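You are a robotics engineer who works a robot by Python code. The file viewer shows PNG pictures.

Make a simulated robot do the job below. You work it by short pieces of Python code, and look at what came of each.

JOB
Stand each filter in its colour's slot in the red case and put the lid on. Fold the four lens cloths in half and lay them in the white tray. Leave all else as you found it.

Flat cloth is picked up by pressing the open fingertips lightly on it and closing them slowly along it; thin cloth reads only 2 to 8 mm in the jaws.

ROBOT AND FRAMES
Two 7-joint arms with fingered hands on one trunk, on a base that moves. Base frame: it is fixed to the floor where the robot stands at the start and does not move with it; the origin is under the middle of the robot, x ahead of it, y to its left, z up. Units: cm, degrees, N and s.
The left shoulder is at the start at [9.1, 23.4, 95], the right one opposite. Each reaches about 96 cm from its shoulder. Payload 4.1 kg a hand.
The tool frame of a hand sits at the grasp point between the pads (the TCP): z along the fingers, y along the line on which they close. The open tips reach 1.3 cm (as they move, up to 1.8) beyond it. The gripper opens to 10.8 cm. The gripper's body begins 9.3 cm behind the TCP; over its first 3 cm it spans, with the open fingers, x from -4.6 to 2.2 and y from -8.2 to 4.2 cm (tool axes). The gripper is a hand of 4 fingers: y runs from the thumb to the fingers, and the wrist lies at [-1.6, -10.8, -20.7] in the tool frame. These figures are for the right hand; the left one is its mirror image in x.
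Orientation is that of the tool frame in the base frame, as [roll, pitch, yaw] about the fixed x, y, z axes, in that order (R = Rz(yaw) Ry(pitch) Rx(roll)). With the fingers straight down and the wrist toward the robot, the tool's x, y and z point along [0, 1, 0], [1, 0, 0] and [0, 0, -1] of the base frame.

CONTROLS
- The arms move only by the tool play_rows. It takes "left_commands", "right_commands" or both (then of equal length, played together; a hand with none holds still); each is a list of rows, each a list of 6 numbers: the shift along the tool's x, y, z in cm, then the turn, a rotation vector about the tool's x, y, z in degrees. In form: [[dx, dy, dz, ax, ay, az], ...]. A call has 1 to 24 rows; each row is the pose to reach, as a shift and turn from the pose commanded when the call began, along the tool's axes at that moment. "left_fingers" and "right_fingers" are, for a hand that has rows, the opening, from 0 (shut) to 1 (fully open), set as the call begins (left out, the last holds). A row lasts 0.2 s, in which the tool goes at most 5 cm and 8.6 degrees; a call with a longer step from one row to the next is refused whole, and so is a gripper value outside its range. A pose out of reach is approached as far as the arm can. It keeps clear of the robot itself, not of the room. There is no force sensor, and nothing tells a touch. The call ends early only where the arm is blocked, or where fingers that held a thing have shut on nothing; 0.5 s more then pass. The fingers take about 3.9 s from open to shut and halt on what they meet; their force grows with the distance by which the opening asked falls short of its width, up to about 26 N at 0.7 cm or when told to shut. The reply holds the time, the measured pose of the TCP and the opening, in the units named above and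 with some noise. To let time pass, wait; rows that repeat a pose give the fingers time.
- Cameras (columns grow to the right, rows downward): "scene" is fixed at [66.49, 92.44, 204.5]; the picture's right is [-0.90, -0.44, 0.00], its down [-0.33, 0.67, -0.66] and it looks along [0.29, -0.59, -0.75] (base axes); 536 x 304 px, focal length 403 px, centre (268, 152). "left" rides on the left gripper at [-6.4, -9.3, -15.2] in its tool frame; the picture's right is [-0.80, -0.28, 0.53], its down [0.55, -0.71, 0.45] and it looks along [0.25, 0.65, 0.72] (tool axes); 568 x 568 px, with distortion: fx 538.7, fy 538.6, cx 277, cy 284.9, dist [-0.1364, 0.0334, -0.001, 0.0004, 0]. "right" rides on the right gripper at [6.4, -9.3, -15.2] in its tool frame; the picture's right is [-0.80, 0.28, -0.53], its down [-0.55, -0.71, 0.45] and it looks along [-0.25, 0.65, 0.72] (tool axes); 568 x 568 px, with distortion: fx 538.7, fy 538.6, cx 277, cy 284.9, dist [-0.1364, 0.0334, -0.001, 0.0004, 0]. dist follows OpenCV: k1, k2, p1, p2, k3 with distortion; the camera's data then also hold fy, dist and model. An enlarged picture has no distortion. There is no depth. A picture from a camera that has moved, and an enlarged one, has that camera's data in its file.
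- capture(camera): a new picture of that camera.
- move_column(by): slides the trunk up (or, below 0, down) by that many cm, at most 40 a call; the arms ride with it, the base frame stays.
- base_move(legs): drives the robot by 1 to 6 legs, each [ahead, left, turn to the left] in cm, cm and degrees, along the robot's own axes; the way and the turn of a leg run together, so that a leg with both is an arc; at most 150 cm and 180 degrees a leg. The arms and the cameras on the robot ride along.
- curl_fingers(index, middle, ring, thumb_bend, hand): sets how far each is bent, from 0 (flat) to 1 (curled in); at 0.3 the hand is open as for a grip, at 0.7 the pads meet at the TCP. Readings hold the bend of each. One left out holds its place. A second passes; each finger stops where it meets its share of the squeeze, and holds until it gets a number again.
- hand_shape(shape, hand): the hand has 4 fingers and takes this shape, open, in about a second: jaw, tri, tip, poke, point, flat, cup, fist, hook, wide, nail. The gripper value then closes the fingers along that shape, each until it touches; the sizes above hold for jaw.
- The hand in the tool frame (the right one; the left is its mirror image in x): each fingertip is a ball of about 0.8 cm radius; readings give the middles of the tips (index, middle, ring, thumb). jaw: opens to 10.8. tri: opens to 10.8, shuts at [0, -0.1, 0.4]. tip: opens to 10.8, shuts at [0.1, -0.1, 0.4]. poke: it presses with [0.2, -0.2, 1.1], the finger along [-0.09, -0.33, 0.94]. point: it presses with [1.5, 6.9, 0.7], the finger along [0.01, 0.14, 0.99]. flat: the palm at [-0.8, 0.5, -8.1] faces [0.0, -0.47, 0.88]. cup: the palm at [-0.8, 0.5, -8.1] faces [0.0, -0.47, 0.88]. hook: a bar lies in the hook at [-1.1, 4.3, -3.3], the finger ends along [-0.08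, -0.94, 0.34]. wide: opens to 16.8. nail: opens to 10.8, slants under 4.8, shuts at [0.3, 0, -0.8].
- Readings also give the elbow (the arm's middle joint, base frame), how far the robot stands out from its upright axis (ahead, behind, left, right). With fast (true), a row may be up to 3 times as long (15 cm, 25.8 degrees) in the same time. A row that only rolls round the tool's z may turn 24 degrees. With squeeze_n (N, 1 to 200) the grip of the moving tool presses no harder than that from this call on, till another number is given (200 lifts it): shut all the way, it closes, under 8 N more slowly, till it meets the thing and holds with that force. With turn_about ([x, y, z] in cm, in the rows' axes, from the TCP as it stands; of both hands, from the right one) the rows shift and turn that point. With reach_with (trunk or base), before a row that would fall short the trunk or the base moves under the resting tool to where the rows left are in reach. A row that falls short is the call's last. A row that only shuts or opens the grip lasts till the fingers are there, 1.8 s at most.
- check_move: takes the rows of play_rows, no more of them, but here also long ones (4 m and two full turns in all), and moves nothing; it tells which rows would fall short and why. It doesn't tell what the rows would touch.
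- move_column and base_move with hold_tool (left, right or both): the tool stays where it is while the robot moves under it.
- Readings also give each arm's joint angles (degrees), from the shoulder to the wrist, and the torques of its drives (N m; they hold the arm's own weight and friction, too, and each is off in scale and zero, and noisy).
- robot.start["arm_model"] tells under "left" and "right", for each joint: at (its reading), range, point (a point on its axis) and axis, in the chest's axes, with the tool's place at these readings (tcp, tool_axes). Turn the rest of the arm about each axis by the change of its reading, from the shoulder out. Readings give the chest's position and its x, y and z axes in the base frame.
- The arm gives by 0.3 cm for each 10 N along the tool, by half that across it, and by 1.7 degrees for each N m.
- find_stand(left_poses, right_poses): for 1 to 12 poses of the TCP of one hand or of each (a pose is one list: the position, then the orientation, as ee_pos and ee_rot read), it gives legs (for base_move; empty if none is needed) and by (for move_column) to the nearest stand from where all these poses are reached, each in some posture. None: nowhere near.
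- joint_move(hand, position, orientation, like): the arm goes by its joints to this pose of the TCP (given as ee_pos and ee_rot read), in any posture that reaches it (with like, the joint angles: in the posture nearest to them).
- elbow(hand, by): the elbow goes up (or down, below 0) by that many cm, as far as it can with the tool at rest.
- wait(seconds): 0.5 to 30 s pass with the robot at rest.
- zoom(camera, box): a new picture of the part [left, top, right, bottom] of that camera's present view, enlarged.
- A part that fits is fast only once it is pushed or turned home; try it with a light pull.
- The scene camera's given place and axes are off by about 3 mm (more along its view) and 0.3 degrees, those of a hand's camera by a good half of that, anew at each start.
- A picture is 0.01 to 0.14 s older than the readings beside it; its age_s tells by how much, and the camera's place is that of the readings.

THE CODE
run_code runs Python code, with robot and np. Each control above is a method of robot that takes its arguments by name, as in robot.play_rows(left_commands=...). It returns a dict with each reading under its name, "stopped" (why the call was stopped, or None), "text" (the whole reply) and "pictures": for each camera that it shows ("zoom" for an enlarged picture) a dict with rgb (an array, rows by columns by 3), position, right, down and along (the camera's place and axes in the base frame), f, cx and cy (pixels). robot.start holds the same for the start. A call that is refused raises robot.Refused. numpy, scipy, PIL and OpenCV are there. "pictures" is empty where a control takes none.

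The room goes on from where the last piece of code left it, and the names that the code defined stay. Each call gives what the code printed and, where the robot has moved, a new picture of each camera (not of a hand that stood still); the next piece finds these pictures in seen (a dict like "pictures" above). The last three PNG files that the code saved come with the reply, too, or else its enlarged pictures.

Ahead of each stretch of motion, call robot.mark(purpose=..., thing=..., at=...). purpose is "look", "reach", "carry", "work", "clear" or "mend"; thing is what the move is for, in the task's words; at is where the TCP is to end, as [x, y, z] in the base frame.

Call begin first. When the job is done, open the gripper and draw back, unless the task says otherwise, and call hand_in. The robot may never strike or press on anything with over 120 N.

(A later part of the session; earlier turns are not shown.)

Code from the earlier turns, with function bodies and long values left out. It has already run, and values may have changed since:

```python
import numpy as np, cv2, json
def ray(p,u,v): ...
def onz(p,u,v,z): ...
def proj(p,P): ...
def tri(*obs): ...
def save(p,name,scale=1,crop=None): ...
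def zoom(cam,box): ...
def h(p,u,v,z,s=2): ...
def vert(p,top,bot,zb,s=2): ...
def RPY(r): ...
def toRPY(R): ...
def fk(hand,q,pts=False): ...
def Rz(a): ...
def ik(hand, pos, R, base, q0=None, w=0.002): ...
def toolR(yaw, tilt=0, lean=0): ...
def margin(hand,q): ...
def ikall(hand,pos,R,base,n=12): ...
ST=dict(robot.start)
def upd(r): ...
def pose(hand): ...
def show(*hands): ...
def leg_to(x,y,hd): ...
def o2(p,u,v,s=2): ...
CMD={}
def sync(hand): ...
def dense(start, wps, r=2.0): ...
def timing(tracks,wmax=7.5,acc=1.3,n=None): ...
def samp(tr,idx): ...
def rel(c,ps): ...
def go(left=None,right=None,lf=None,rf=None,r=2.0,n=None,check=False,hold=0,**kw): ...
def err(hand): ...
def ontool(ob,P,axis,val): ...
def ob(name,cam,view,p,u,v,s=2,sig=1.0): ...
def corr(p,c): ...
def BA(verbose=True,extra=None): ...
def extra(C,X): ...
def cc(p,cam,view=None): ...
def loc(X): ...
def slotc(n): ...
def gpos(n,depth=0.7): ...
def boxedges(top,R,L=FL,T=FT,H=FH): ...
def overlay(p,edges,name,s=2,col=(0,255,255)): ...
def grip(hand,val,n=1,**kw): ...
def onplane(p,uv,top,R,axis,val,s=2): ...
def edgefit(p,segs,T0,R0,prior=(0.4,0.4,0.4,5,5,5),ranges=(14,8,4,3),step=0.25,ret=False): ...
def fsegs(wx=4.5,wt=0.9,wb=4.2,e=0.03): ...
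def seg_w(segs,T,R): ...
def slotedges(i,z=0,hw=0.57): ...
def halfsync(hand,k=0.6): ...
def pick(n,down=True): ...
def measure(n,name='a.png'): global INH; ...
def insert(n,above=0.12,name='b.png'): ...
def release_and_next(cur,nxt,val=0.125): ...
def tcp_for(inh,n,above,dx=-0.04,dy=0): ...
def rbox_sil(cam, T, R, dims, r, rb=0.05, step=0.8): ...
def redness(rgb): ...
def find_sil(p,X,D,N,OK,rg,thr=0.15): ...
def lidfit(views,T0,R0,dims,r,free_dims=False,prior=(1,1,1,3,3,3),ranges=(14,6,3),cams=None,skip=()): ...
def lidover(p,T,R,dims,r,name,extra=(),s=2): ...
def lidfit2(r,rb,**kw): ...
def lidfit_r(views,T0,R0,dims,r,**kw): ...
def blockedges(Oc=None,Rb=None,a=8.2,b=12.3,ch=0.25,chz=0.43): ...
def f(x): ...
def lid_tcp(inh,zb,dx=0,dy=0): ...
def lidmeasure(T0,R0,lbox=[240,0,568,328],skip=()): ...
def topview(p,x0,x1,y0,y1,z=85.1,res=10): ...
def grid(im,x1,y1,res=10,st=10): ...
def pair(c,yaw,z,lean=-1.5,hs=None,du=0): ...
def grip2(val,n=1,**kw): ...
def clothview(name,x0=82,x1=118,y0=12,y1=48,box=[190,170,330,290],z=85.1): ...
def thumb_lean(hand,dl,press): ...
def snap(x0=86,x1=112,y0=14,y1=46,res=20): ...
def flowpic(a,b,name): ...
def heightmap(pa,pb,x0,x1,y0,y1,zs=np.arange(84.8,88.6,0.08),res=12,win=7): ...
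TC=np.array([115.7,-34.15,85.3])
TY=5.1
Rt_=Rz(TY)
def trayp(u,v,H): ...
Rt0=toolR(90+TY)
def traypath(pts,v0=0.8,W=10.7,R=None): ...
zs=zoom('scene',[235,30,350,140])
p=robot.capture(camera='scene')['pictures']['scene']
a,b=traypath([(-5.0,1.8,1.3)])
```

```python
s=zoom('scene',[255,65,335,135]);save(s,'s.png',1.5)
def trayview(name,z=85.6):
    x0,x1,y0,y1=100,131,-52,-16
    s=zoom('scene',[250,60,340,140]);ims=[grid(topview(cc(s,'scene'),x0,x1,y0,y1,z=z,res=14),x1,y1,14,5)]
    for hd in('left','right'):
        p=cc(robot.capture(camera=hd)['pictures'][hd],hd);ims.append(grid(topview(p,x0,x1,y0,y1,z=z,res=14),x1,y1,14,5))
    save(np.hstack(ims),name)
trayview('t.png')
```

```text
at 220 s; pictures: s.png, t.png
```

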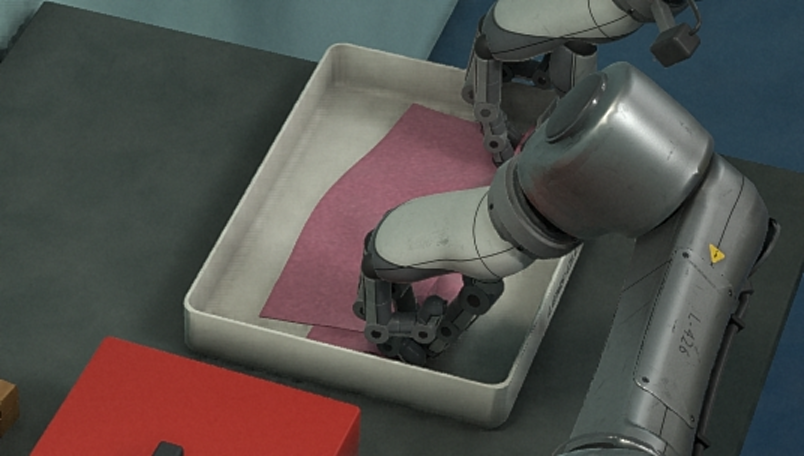

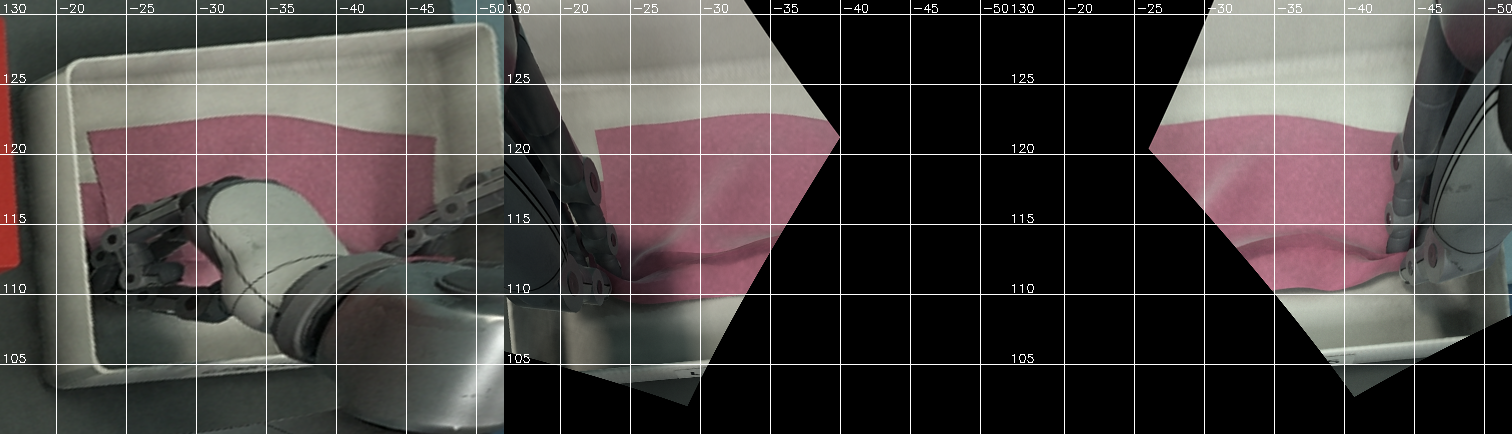

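```python
robot.mark(purpose='clear',thing='pink lens cloth',at=[float(x) for x in CMD['right'][0]])
r=grip2(0.2,n=2);print(r['stopped'])
show('left','right')
trayview('t.png')
```

```text
None
left [109.75, -23.2, 87.15] [180.0, -0.1, 95.3] gap 2.3 tips [[-0.93, 1.91, 0.41], [0.99, 1.79, 0.38], [2.63, -0.79, -6.08], [0.14, -2.06, 0.26]] q [52.2, 47.2, -69.2, 128.5, 27.0, -90.1, 87.1] el [86.1, 8.9, 104.5]
right [111.6, -44.51, 87.05] [179.8, 0.2, 95.2] gap 2.09 tips [[0.89, 1.92, 0.41], [-0.9, 1.76, 0.41], [-2.68, -0.77, -5.98], [0.01, -1.98, 0.31]] q [78.1, 50.4, -82.4, 114.7, -134.2, 75.0, -90.2] el [100.1, -78.6, 119.0]
t 220.8 base [53.74, -39.94, 5.7] chest [54.45, -39.91, 118.2]
at 221 s; pictures: scene, right, left, t.png
```

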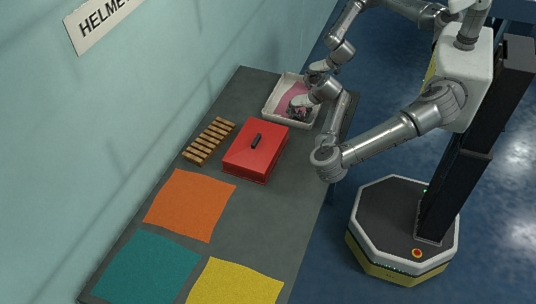

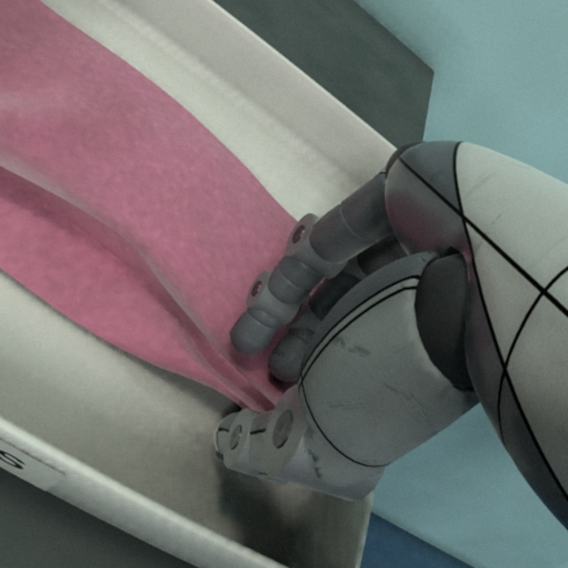

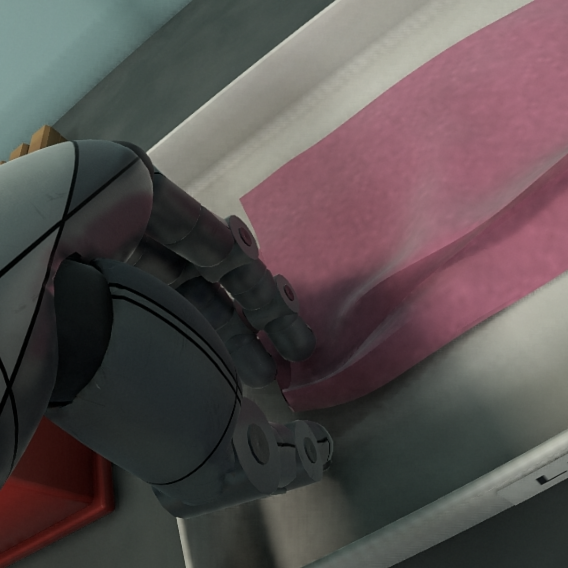

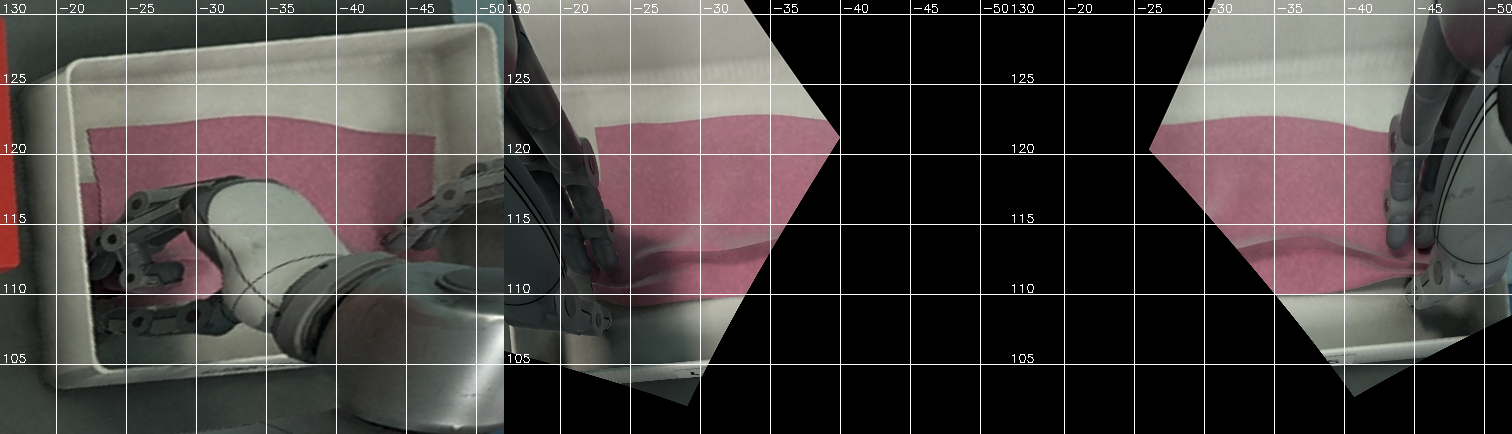

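```python
def tippose(u,v,z,lean,tip=(0,1.85,0.4),yaw=None):
    R=toolR(90+(TY if yaw is None else yaw),0,lean);p=trayp(u,v,0);p[2]=z
    return p-R@np.array(tip),R
print(toolR(95,0,25)@np.array([0,1,0]))
L=[(*tippose(-2.6,10.2,87.0,25),1.0,0.3),(*tippose(-2.7,10.2,86.22,25),0.4,0.1),(*tippose(-4.4,10.2,86.22,25),0.5)]
Rr=[(*tippose(-2.8,-10.3,87.0,25),1.0,0.3),(*tippose(-2.9,-10.3,86.75,25),0.4,0.1),(*tippose(-4.4,-10.3,86.75,25),0.5)]
go(left=L,right=Rr,check=True)
```

```text
[ 0.9   0.08 -0.42]
12 rows; every row is in reach
left fingertips at the last pose, as now bent (base frame): [[110.6, -25.3, 86.2], [110.3, -23.4, 86.2], [110.5, -21.7, 93.2], [107.0, -24.7, 87.9]]
right fingertips at the last pose, as now bent (base frame): [[112.2, -44.0, 86.7], [112.3, -45.8, 86.7], [112.8, -47.6, 93.6], [108.8, -45.3, 88.4]]
at 221 s; pictures: scene
```

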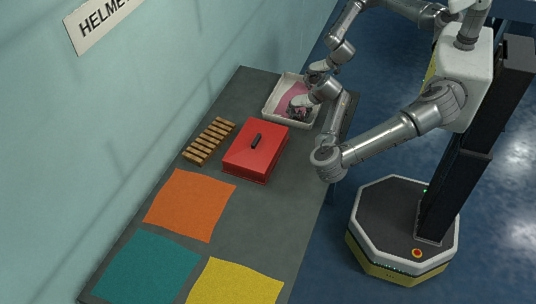

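```python
robot.mark(purpose='work',thing='pink lens cloth',at=[float(x) for x in L[-1][0]])
go(left=L,right=Rr);show('left','right');print(err('left'),err('right'))
trayview('t.png');save(zoom('scene',[255,65,335,135]),'s.png',1.5)
```

```text
left [108.98, -24.54, 87.5] [-155.1, -0.2, 95.2] gap 2.16 tips [[-0.96, 1.62, 0.57], [0.92, 1.81, 0.4], [2.63, -0.79, -6.08], [0.14, -2.06, 0.26]] q [59.5, 43.7, -62.6, 117.3, 60.8, -93.5, 79.5] el [89.8, 6.2, 107.5]
right [110.76, -45.02, 87.89] [-155.2, 0.1, 95.2] gap 2.09 tips [[0.89, 1.92, 0.41], [-0.9, 1.76, 0.41], [-2.68, -0.77, -5.98], [-0.11, -1.9, 0.27]] q [78.9, 49.3, -80.9, 96.6, -102.9, 73.5, -114.0] el [100.5, -77.8, 119.3]
t 223.7 base [53.74, -39.94, 5.7] chest [54.48, -39.93, 118.15]
(array([ 0.07, -0.02,  0.14]), array([ 0.21, -0.08,  0.1 ])) (array([ 0.03, -0.09, -0.  ]), array([-0.08, -0.21,  0.1 ]))
at 224 s; pictures: scene, right, left, t.png, s.png
```

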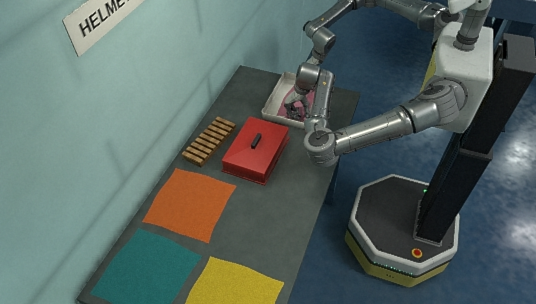

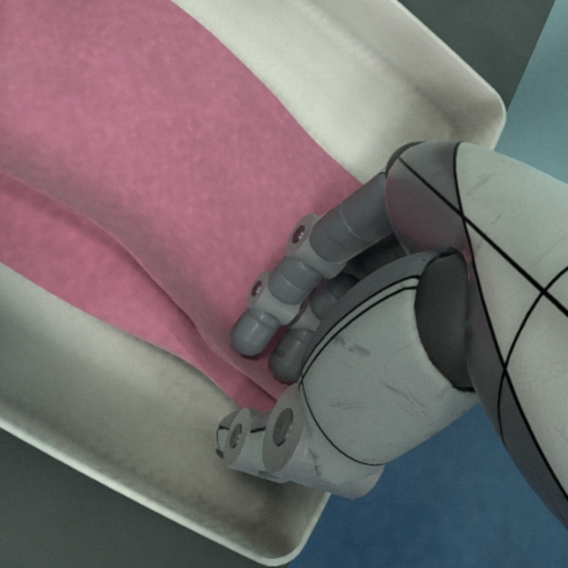

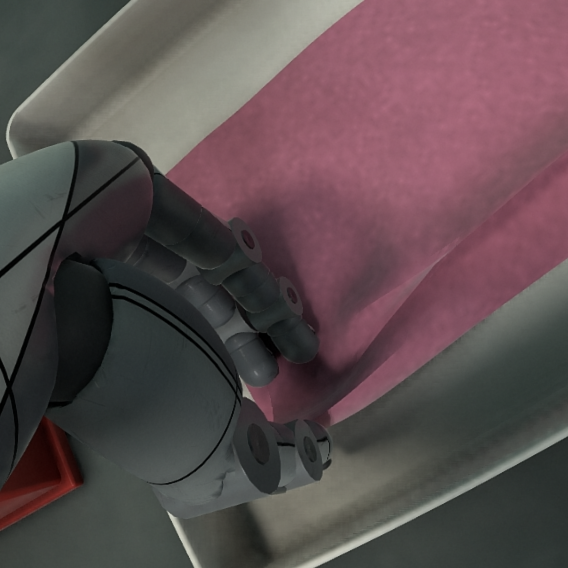

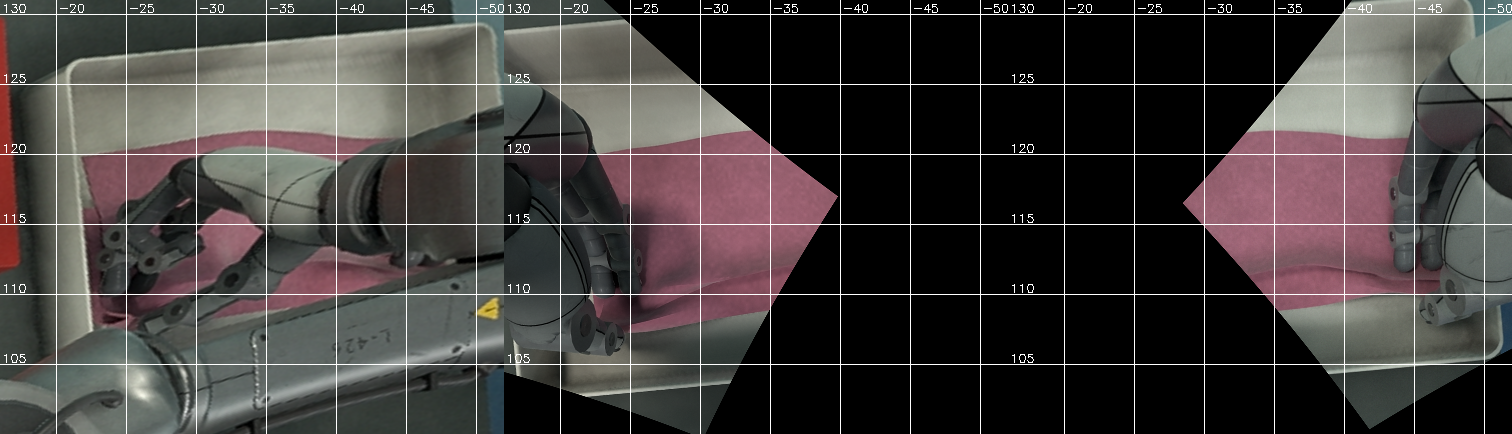

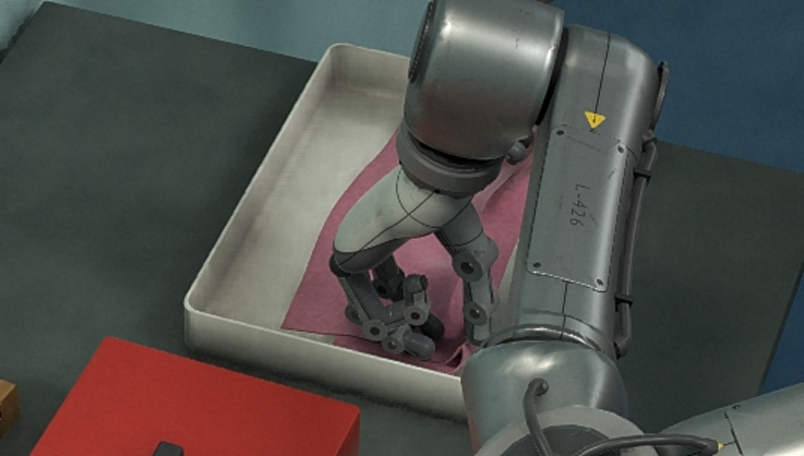

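```python
s=zoom('scene',[275,98,305,128]);save(s,'s.png',2.5);print(s['rgb'].shape)
a=zoom('left',[200,230,480,510]);save(a,'l.png',1.5)
b=zoom('right',[60,190,340,470]);save(b,'r.png',1.5)
```

```text
(304, 536, 3)
at 224 s; pictures: s.png, l.png, r.png
```

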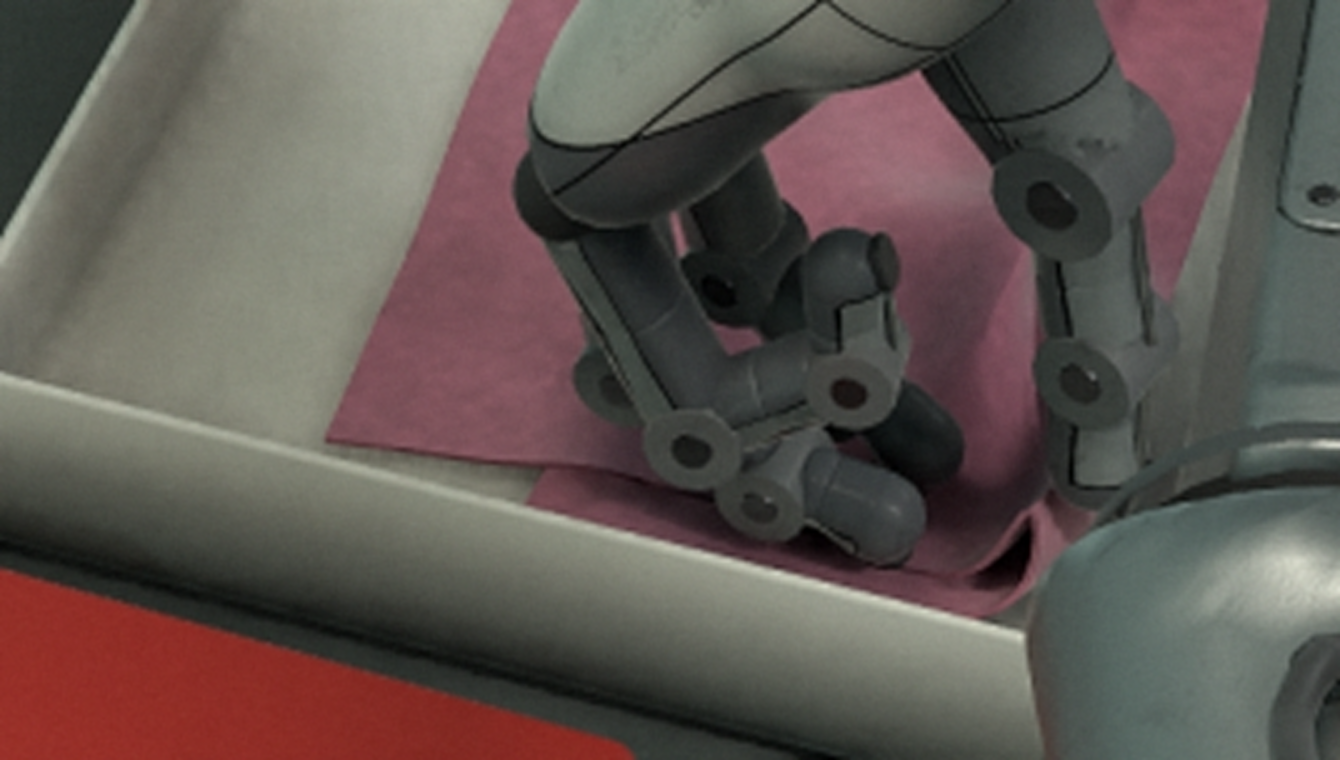

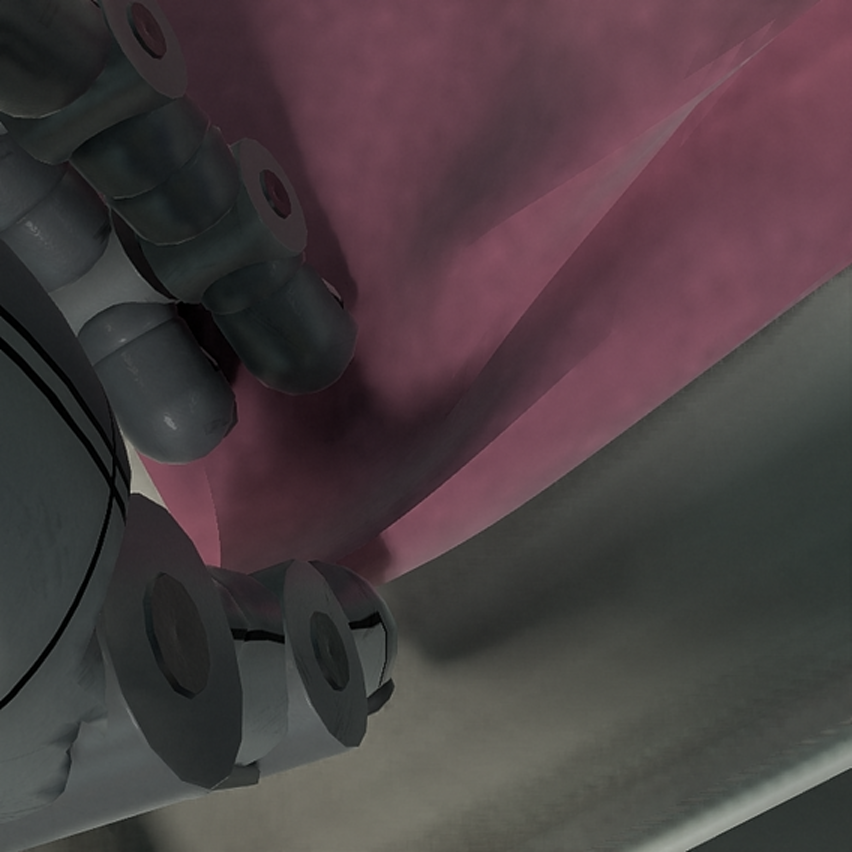

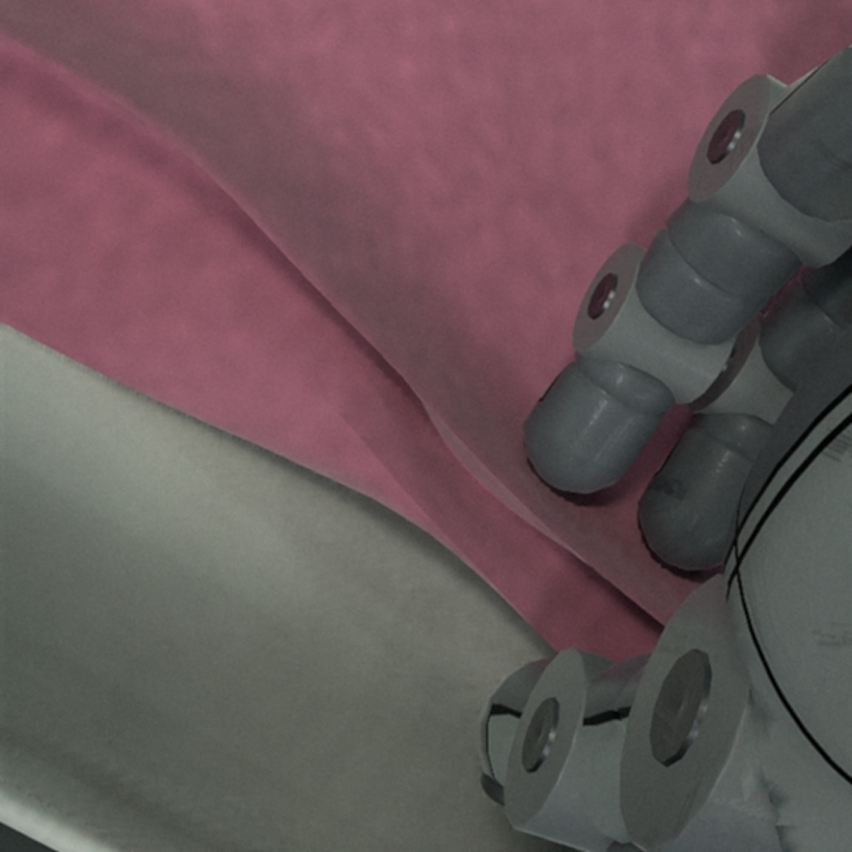

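```python
def uv(p): 
    d=Rt_.T@(np.array(p,float)-TC);return np.round(d,2)
print(uv([120.4,-26,85.5]),uv([107.5,-26,85.5]))
p0,R0=CMD['left']
L=[(p0+[0.3,0,1.6],R0,0.9,0.5),(trayp(-1.9,8.6,4.6),Rt0,0.5)]
rr=go(left=L,check=True)
```

```text
[5.41 7.7  0.2 ] [-7.44  8.85  0.2 ]
12 rows; every row is in reach
left fingertips at the last pose, as now bent (base frame): [[114.9, -26.7, 89.5], [114.8, -24.8, 89.5], [112.0, -23.2, 95.9], [111.1, -25.9, 89.6]]
at 224 s; pictures: scene
```

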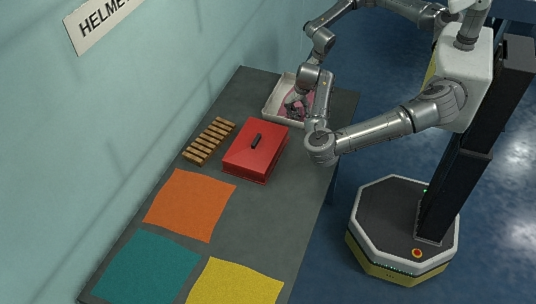

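```python
robot.mark(purpose='mend',thing='pink lens cloth',at=[float(x) for x in L[-1][0]])
go(left=L,lf=1.0)
upd(robot.curl_fingers(index=0.25,middle=0.25,thumb_bend=0.25,hand='left'))
show('left','right')
def tips(hd):
    p,R=pose(hd);return np.array([p+R@np.array(t) for t in ST[hd+'_fingertips']])
print([uv(t) for t in tips('left')])
trayview('t.png');save(zoom('scene',[255,65,335,135]),'s.png',1.5)
```

```text
left [113.05, -25.78, 89.94] [-180.0, -0.3, 95.1] gap 12.1 tips [[-1.02, 6.87, 0.07], [0.97, 7.1, 0.4], [2.63, -0.79, -6.08], [0.81, -6.66, -0.03]] q [58.6, 43.7, -68.7, 123.7, 32.4, -90.9, 86.7] el [89.4, 6.3, 106.6]
right [110.79, -45.02, 87.89] [-155.2, 0.1, 95.2] gap 2.09 tips [[0.89, 1.92, 0.41], [-0.9, 1.76, 0.41], [-2.68, -0.77, -5.98], [-0.11, -1.9, 0.27]] q [78.9, 49.4, -80.9, 96.6, -102.8, 73.6, -114.0] el [100.5, -77.8, 119.3]
t 227.3 base [53.74, -39.94, 5.7] chest [54.49, -39.93, 118.11]
[array([4.97, 7.55, 4.56]), array([5.2 , 9.54, 4.25]), array([-2.69, 11.17, 10.73]), array([-8.56,  9.38,  4.67])]
at 227 s; pictures: scene, left, t.png, s.png
```

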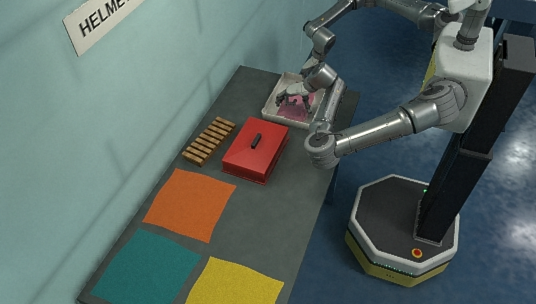

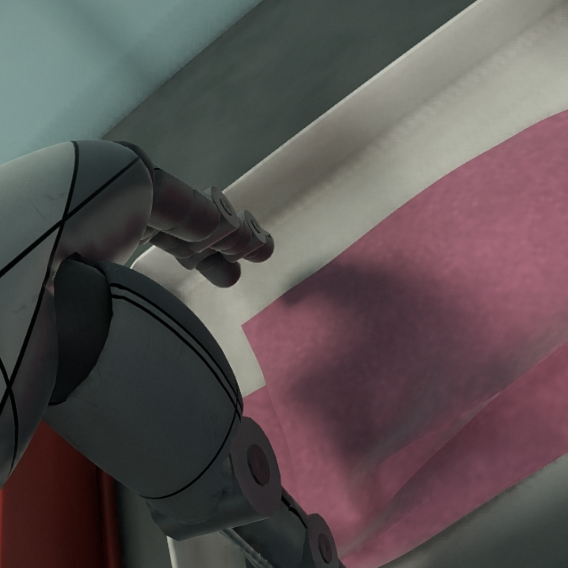

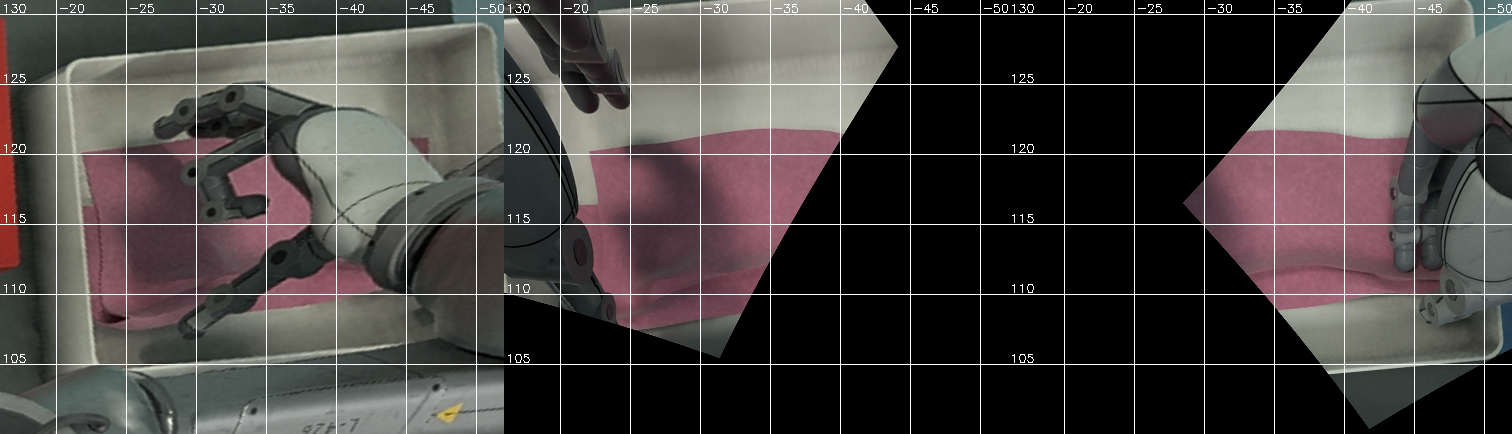

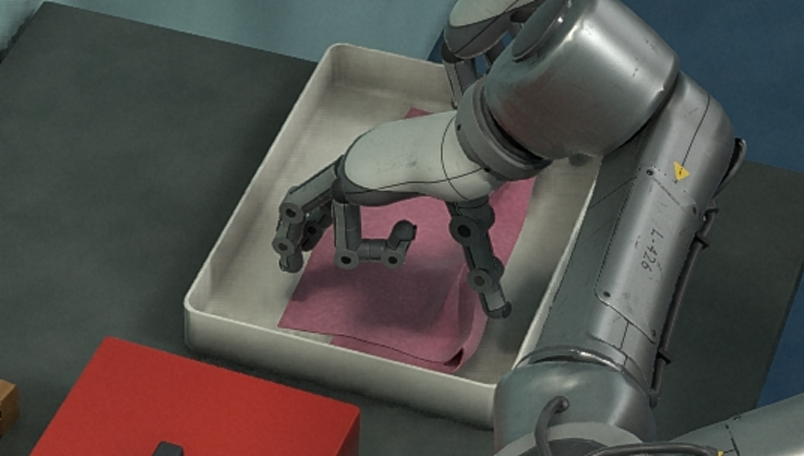

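```python
L=[(trayp(-2.2,8.3,2.2),Rt0,1.0,0.3),(trayp(-2.2,8.3,1.10),Rt0,0.35)]
robot.mark(purpose='mend',thing='pink lens cloth',at=[float(x) for x in L[-1][0]])
go(left=L);print(err('left'));print([uv(t) for t in tips('left')])
upd(robot.curl_fingers(thumb_bend=0.42,hand='left'))
upd(robot.wait(seconds=0.5))
print(err('left'));print([uv(t) for t in tips('left')],ST['left_bend'])
trayview('t.png');save(zoom('scene',[255,65,335,135]),'s.png',1.5)
```

```text
(array([-0.01, -0.06,  0.11]), array([ 0.33, -0.27, -0.  ]))
[array([4.65, 7.22, 1.17]), array([5.02, 9.31, 0.97]), array([-3.04, 10.84,  7.3 ]), array([-8.88,  9.05,  1.21])]
(array([ 0.07, -0.09,  0.21]), array([0.27, 0.33, 0.  ]))
[array([4.73, 7.18, 1.2 ]), array([4.98, 9.24, 0.99]), array([-2.9 , 10.8 ,  7.41]), array([-6.38,  8.73,  0.95])] [0.25, 0.25, 0.95, 0.44]
at 231 s; pictures: scene, left, t.png, s.png
```

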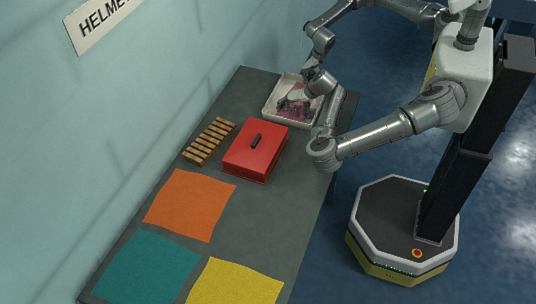

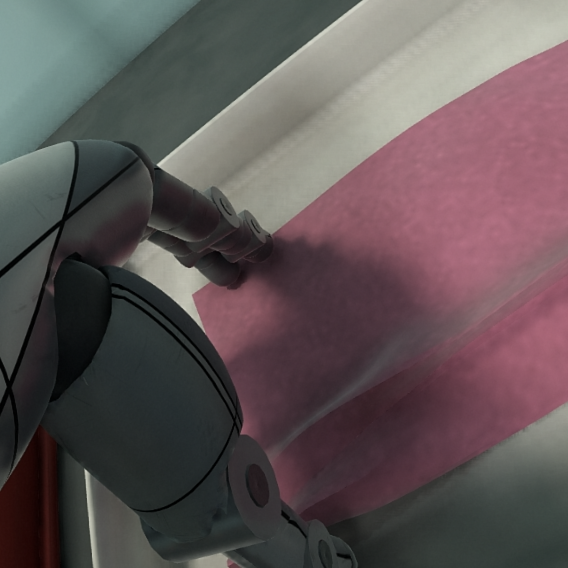

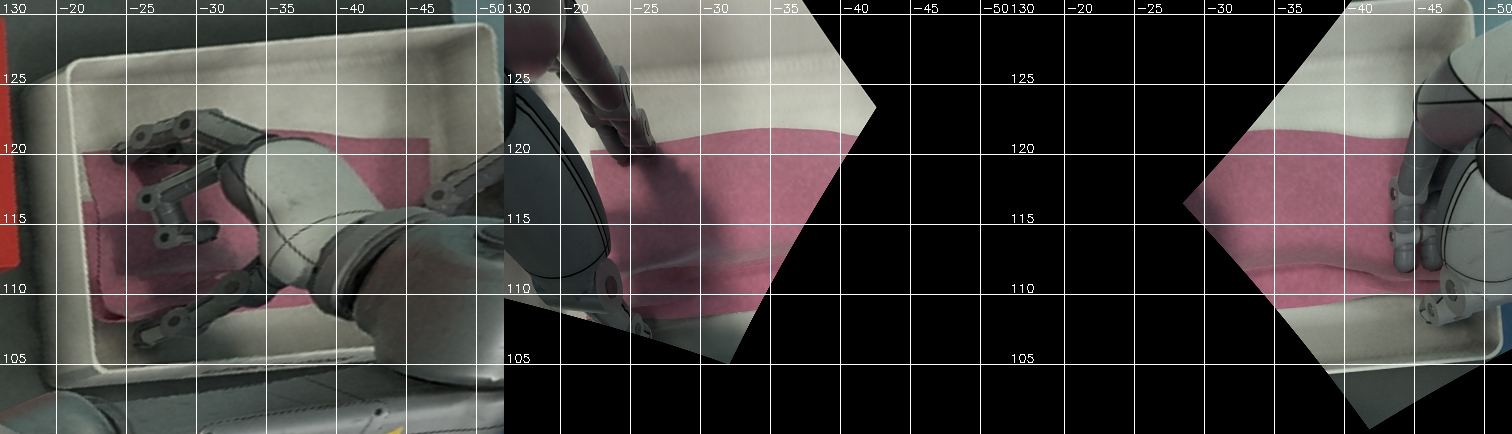

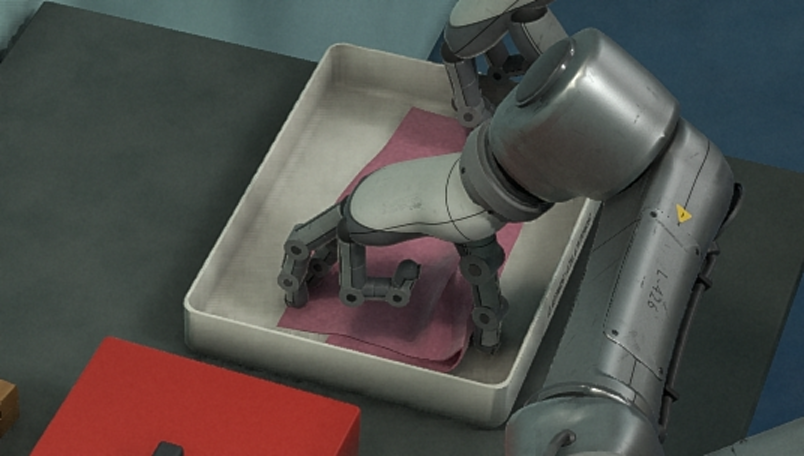

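```python
def marks(p,P,cam,r=0.8):
    q=cc(p,cam);im=np.ascontiguousarray(p['rgb']).copy();P=np.atleast_2d(P)
    for w,t in zip(P,proj(q,P)):
        d=(w-q['position'])@q['along'];cv2.circle(im,(int(t[0]),int(t[1])),max(1,int(r*q['f']/d)),(0,255,0),1)
    return im
s=zoom('scene',[275,98,315,128]);save(marks(s,tips('left'),'scene'),'s.png',2.2)
a=zoom('left',[200,368,400,568]);save(marks(a,tips('left'),'left'),'l.png',1.3)
print(ST['left_fingertips'])
```

```text
[[-1.02, 6.87, 0.07], [1.04, 7.12, 0.29], [2.63, -0.79, -6.08], [0.53, -4.24, 0.38]]
at 231 s; pictures: s.png, l.png
```

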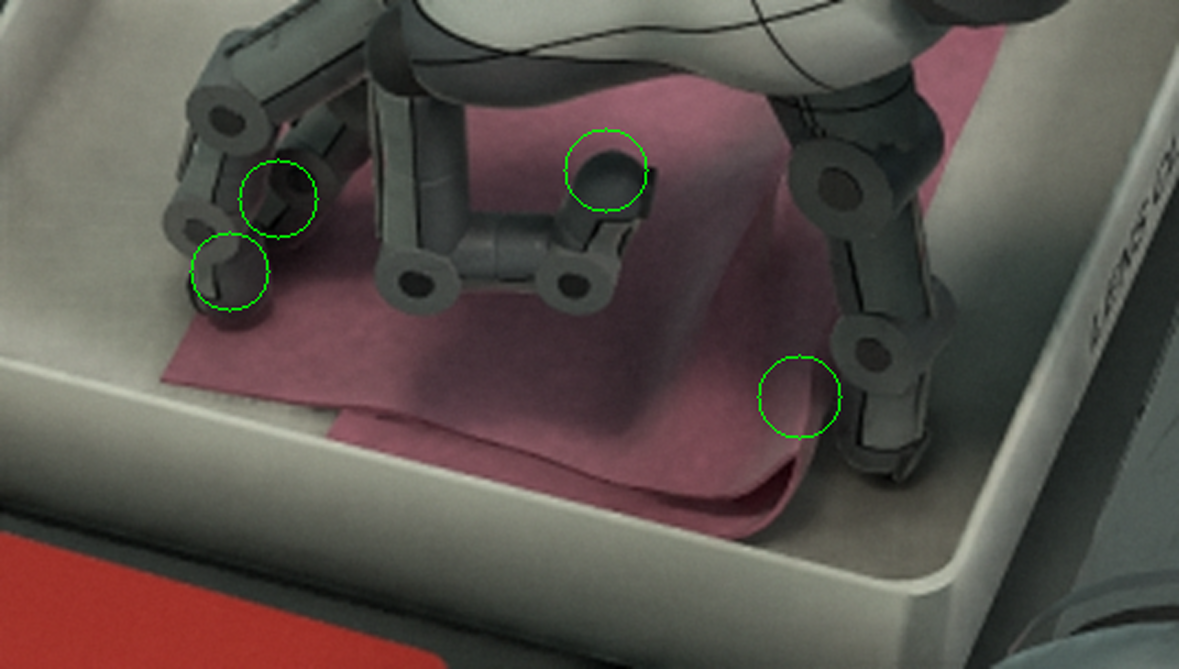

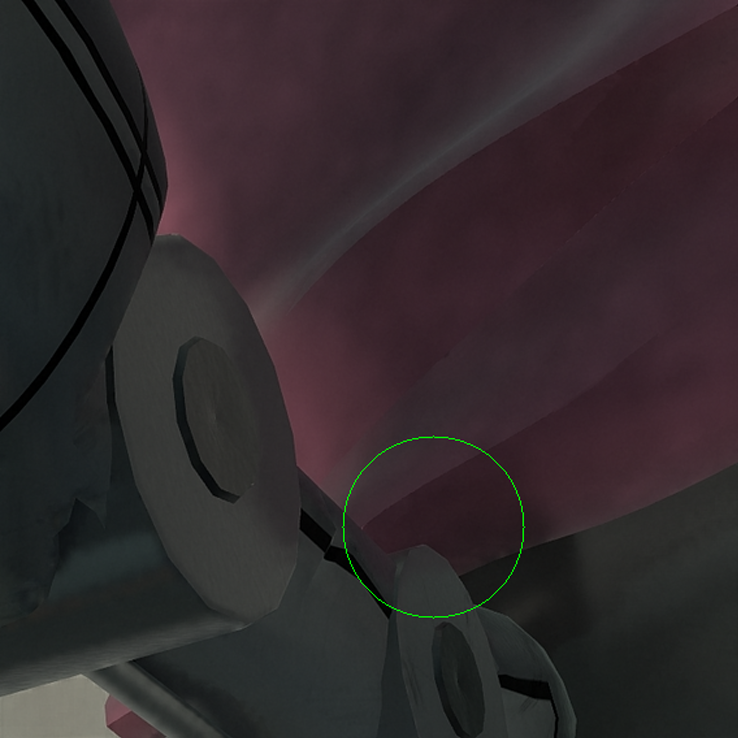

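```python
def pivot(hd,tip,dlean,shift=(0,0,0)):
    p,R=CMD[hd];c=p+R@np.array(tip);R2=R@RPY([dlean,0,0]);return c-R2@np.array(tip)+np.array(shift,float),R2
go(left=[(*pivot('left',(1,7.1,0.4),2.0),0.3)],n=2,hold=1)
print(err('left'));print([uv(t) for t in tips('left')],ST['left_bend'])
s=zoom('scene',[275,98,315,128]);save(marks(s,tips('left'),'scene'),'s.png',2.2)
trayview('t.png')
```

```text
(array([ 0.03, -0.06,  0.1 ]), array([ 0.02, -0.2 , -0.  ]))
[array([4.71, 7.21, 1.16]), array([5.02, 9.2 , 0.9 ]), array([-2.76, 10.86,  7.55]), array([-6.7 ,  8.75,  1.18])] [0.25, 0.25, 0.95, 0.49]
at 232 s; pictures: scene, left, s.png, t.png
```

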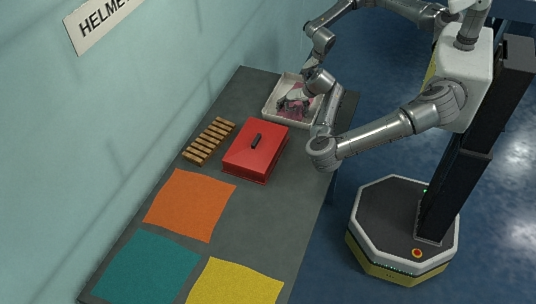

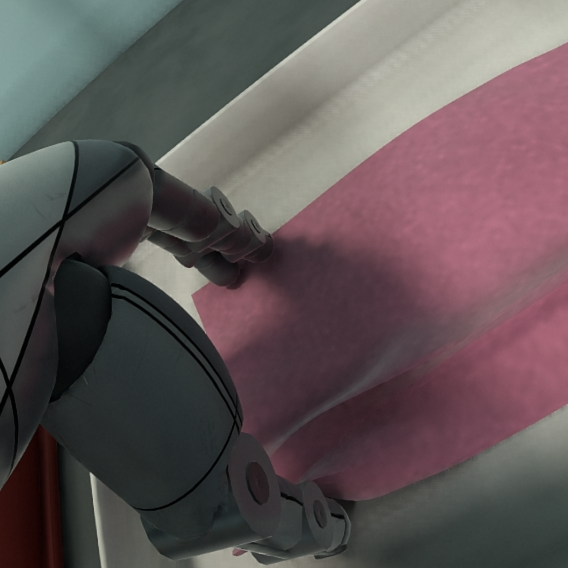

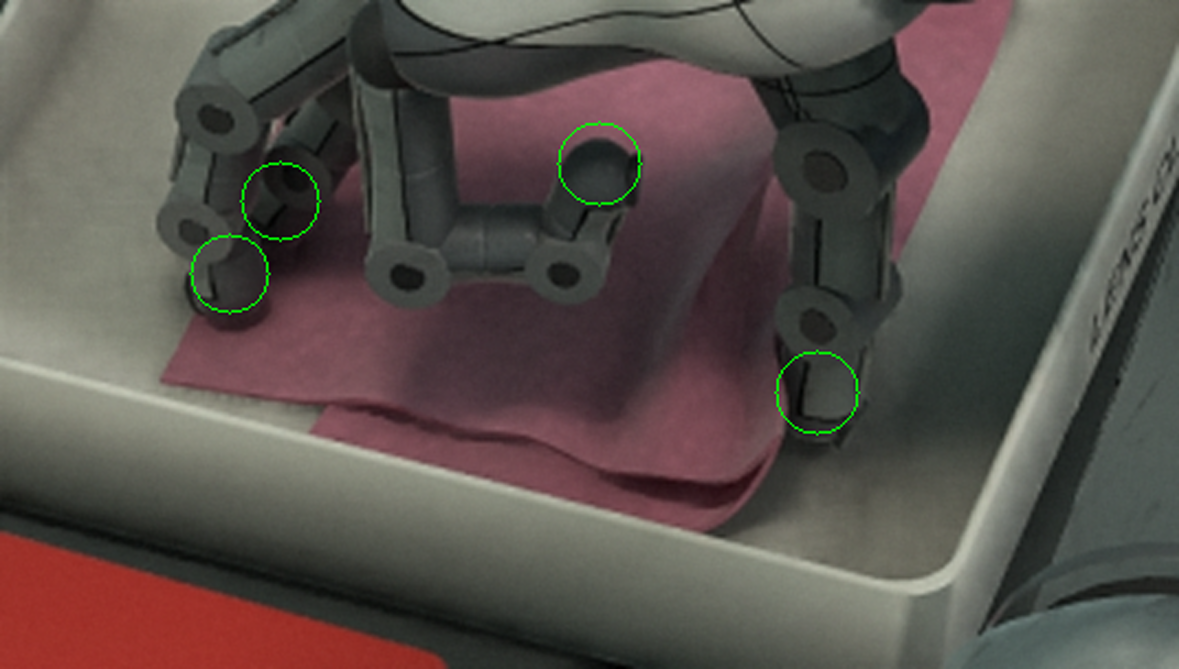

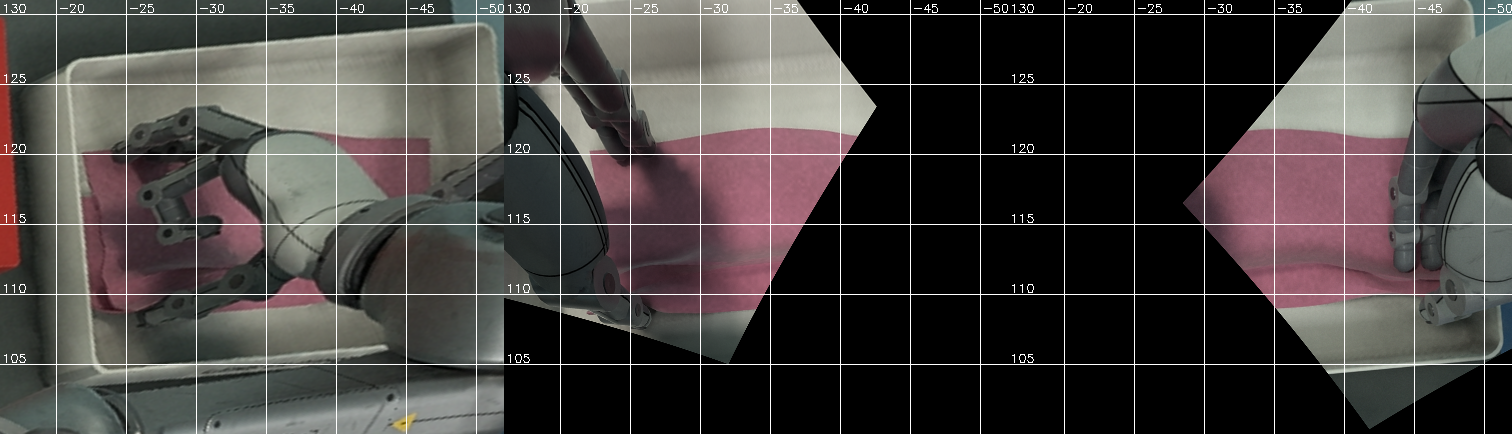

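```python
upd(robot.curl_fingers(thumb_bend=0.62,hand='left'))
print(err('left'));print([uv(t) for t in tips('left')],ST['left_bend'])
s=zoom('scene',[275,98,315,128]);save(marks(s,tips('left'),'scene'),'s.png',2.2)
trayview('t.png')
```

```text
(array([ 0.03, -0.06,  0.1 ]), array([ 0.02, -0.2 , -0.  ]))
[array([4.71, 7.21, 1.16]), array([5.02, 9.2 , 0.9 ]), array([-2.76, 10.86,  7.55]), array([-4.04,  8.27,  1.19])] [0.25, 0.25, 0.95, 0.63]
at 233 s; pictures: scene, left, s.png, t.png
```

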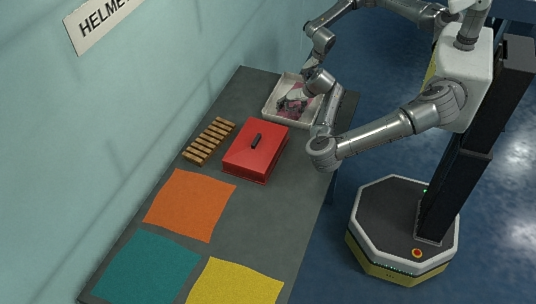

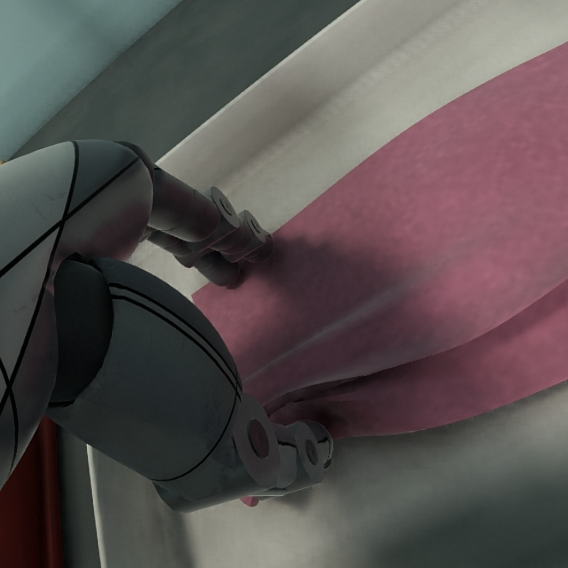

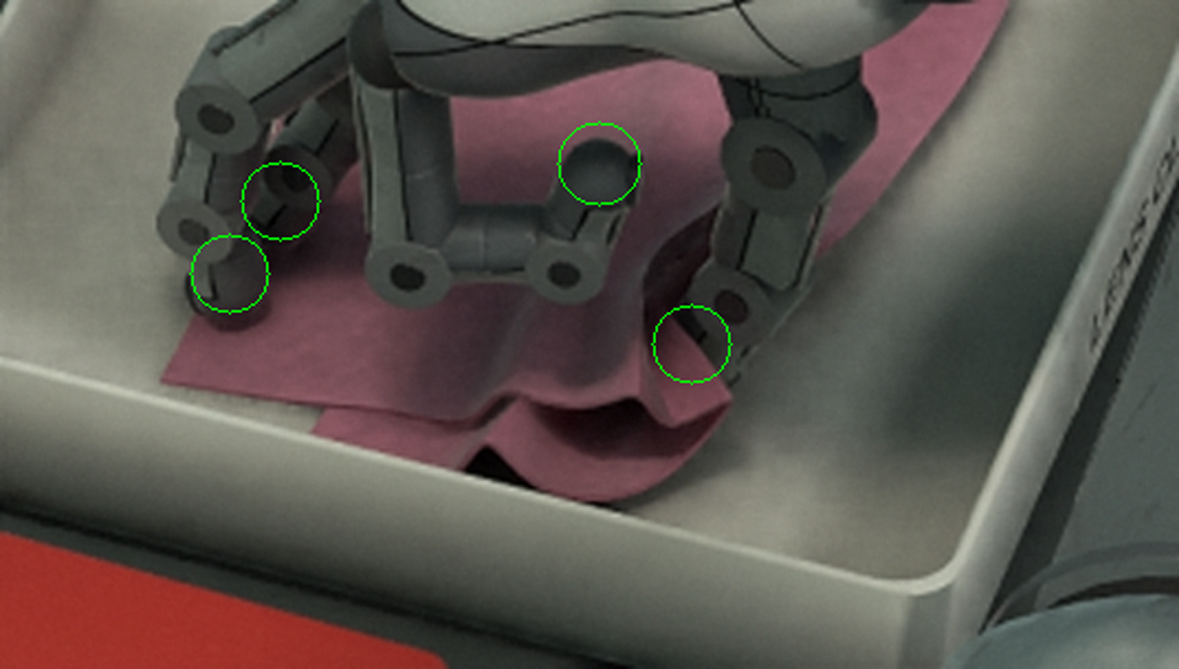

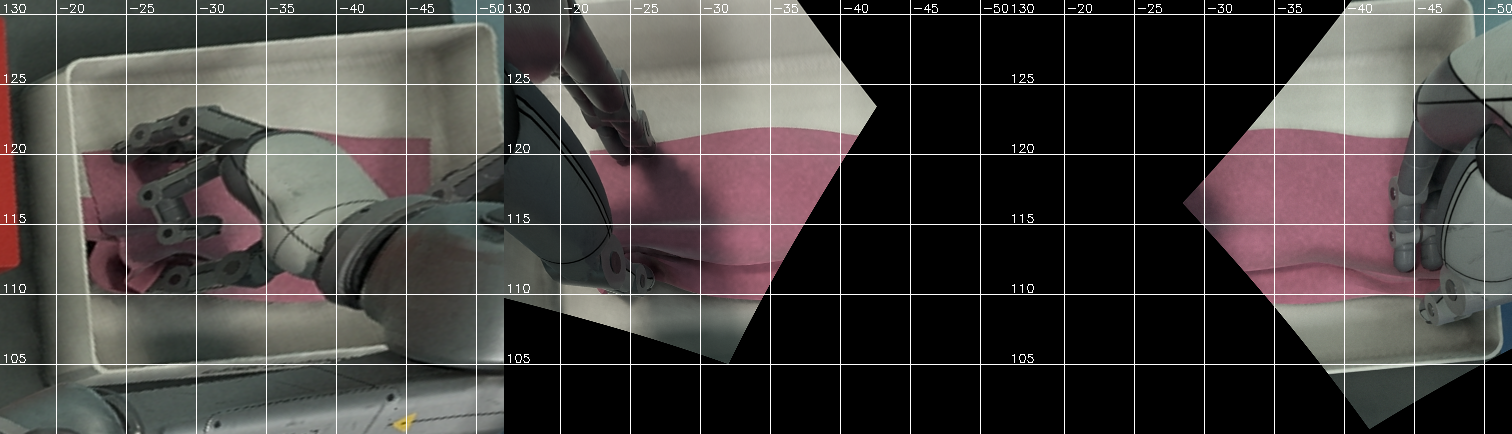

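```python
upd(robot.curl_fingers(thumb_bend=0.45,hand='left'))
s=zoom('scene',[275,98,315,128]);save(s,'s0.png',1.8)
L=[(trayp(-2.6,8.6,3.2),Rt0,0.8,0.5),(trayp(-4.0,9.0,5.0),Rt0,0.6)]
robot.mark(purpose='mend',thing='pink lens cloth',at=[float(x) for x in L[-1][0]])
go(left=L,lf=0.45,hold=1)
print(err('left'));print([uv(t) for t in tips('left')],ST['left_bend'],ST['left_finger_gap'])
s=zoom('scene',[275,98,315,128]);save(s,'s.png',2.2)
trayview('t.png')
```

```text
(array([-0.02, -0.01,  0.07]), array([-0.01,  0.1 ,  0.1 ]))
[array([-0.89,  8.09,  4.67]), array([-0.81,  9.9 ,  4.61]), array([-4.8 , 11.64, 10.93]), array([-7.22,  9.22,  4.84])] [0.52, 0.52, 0.95, 0.51] 4.93
at 236 s; pictures: scene, left, s0.png, s.png, t.png
```

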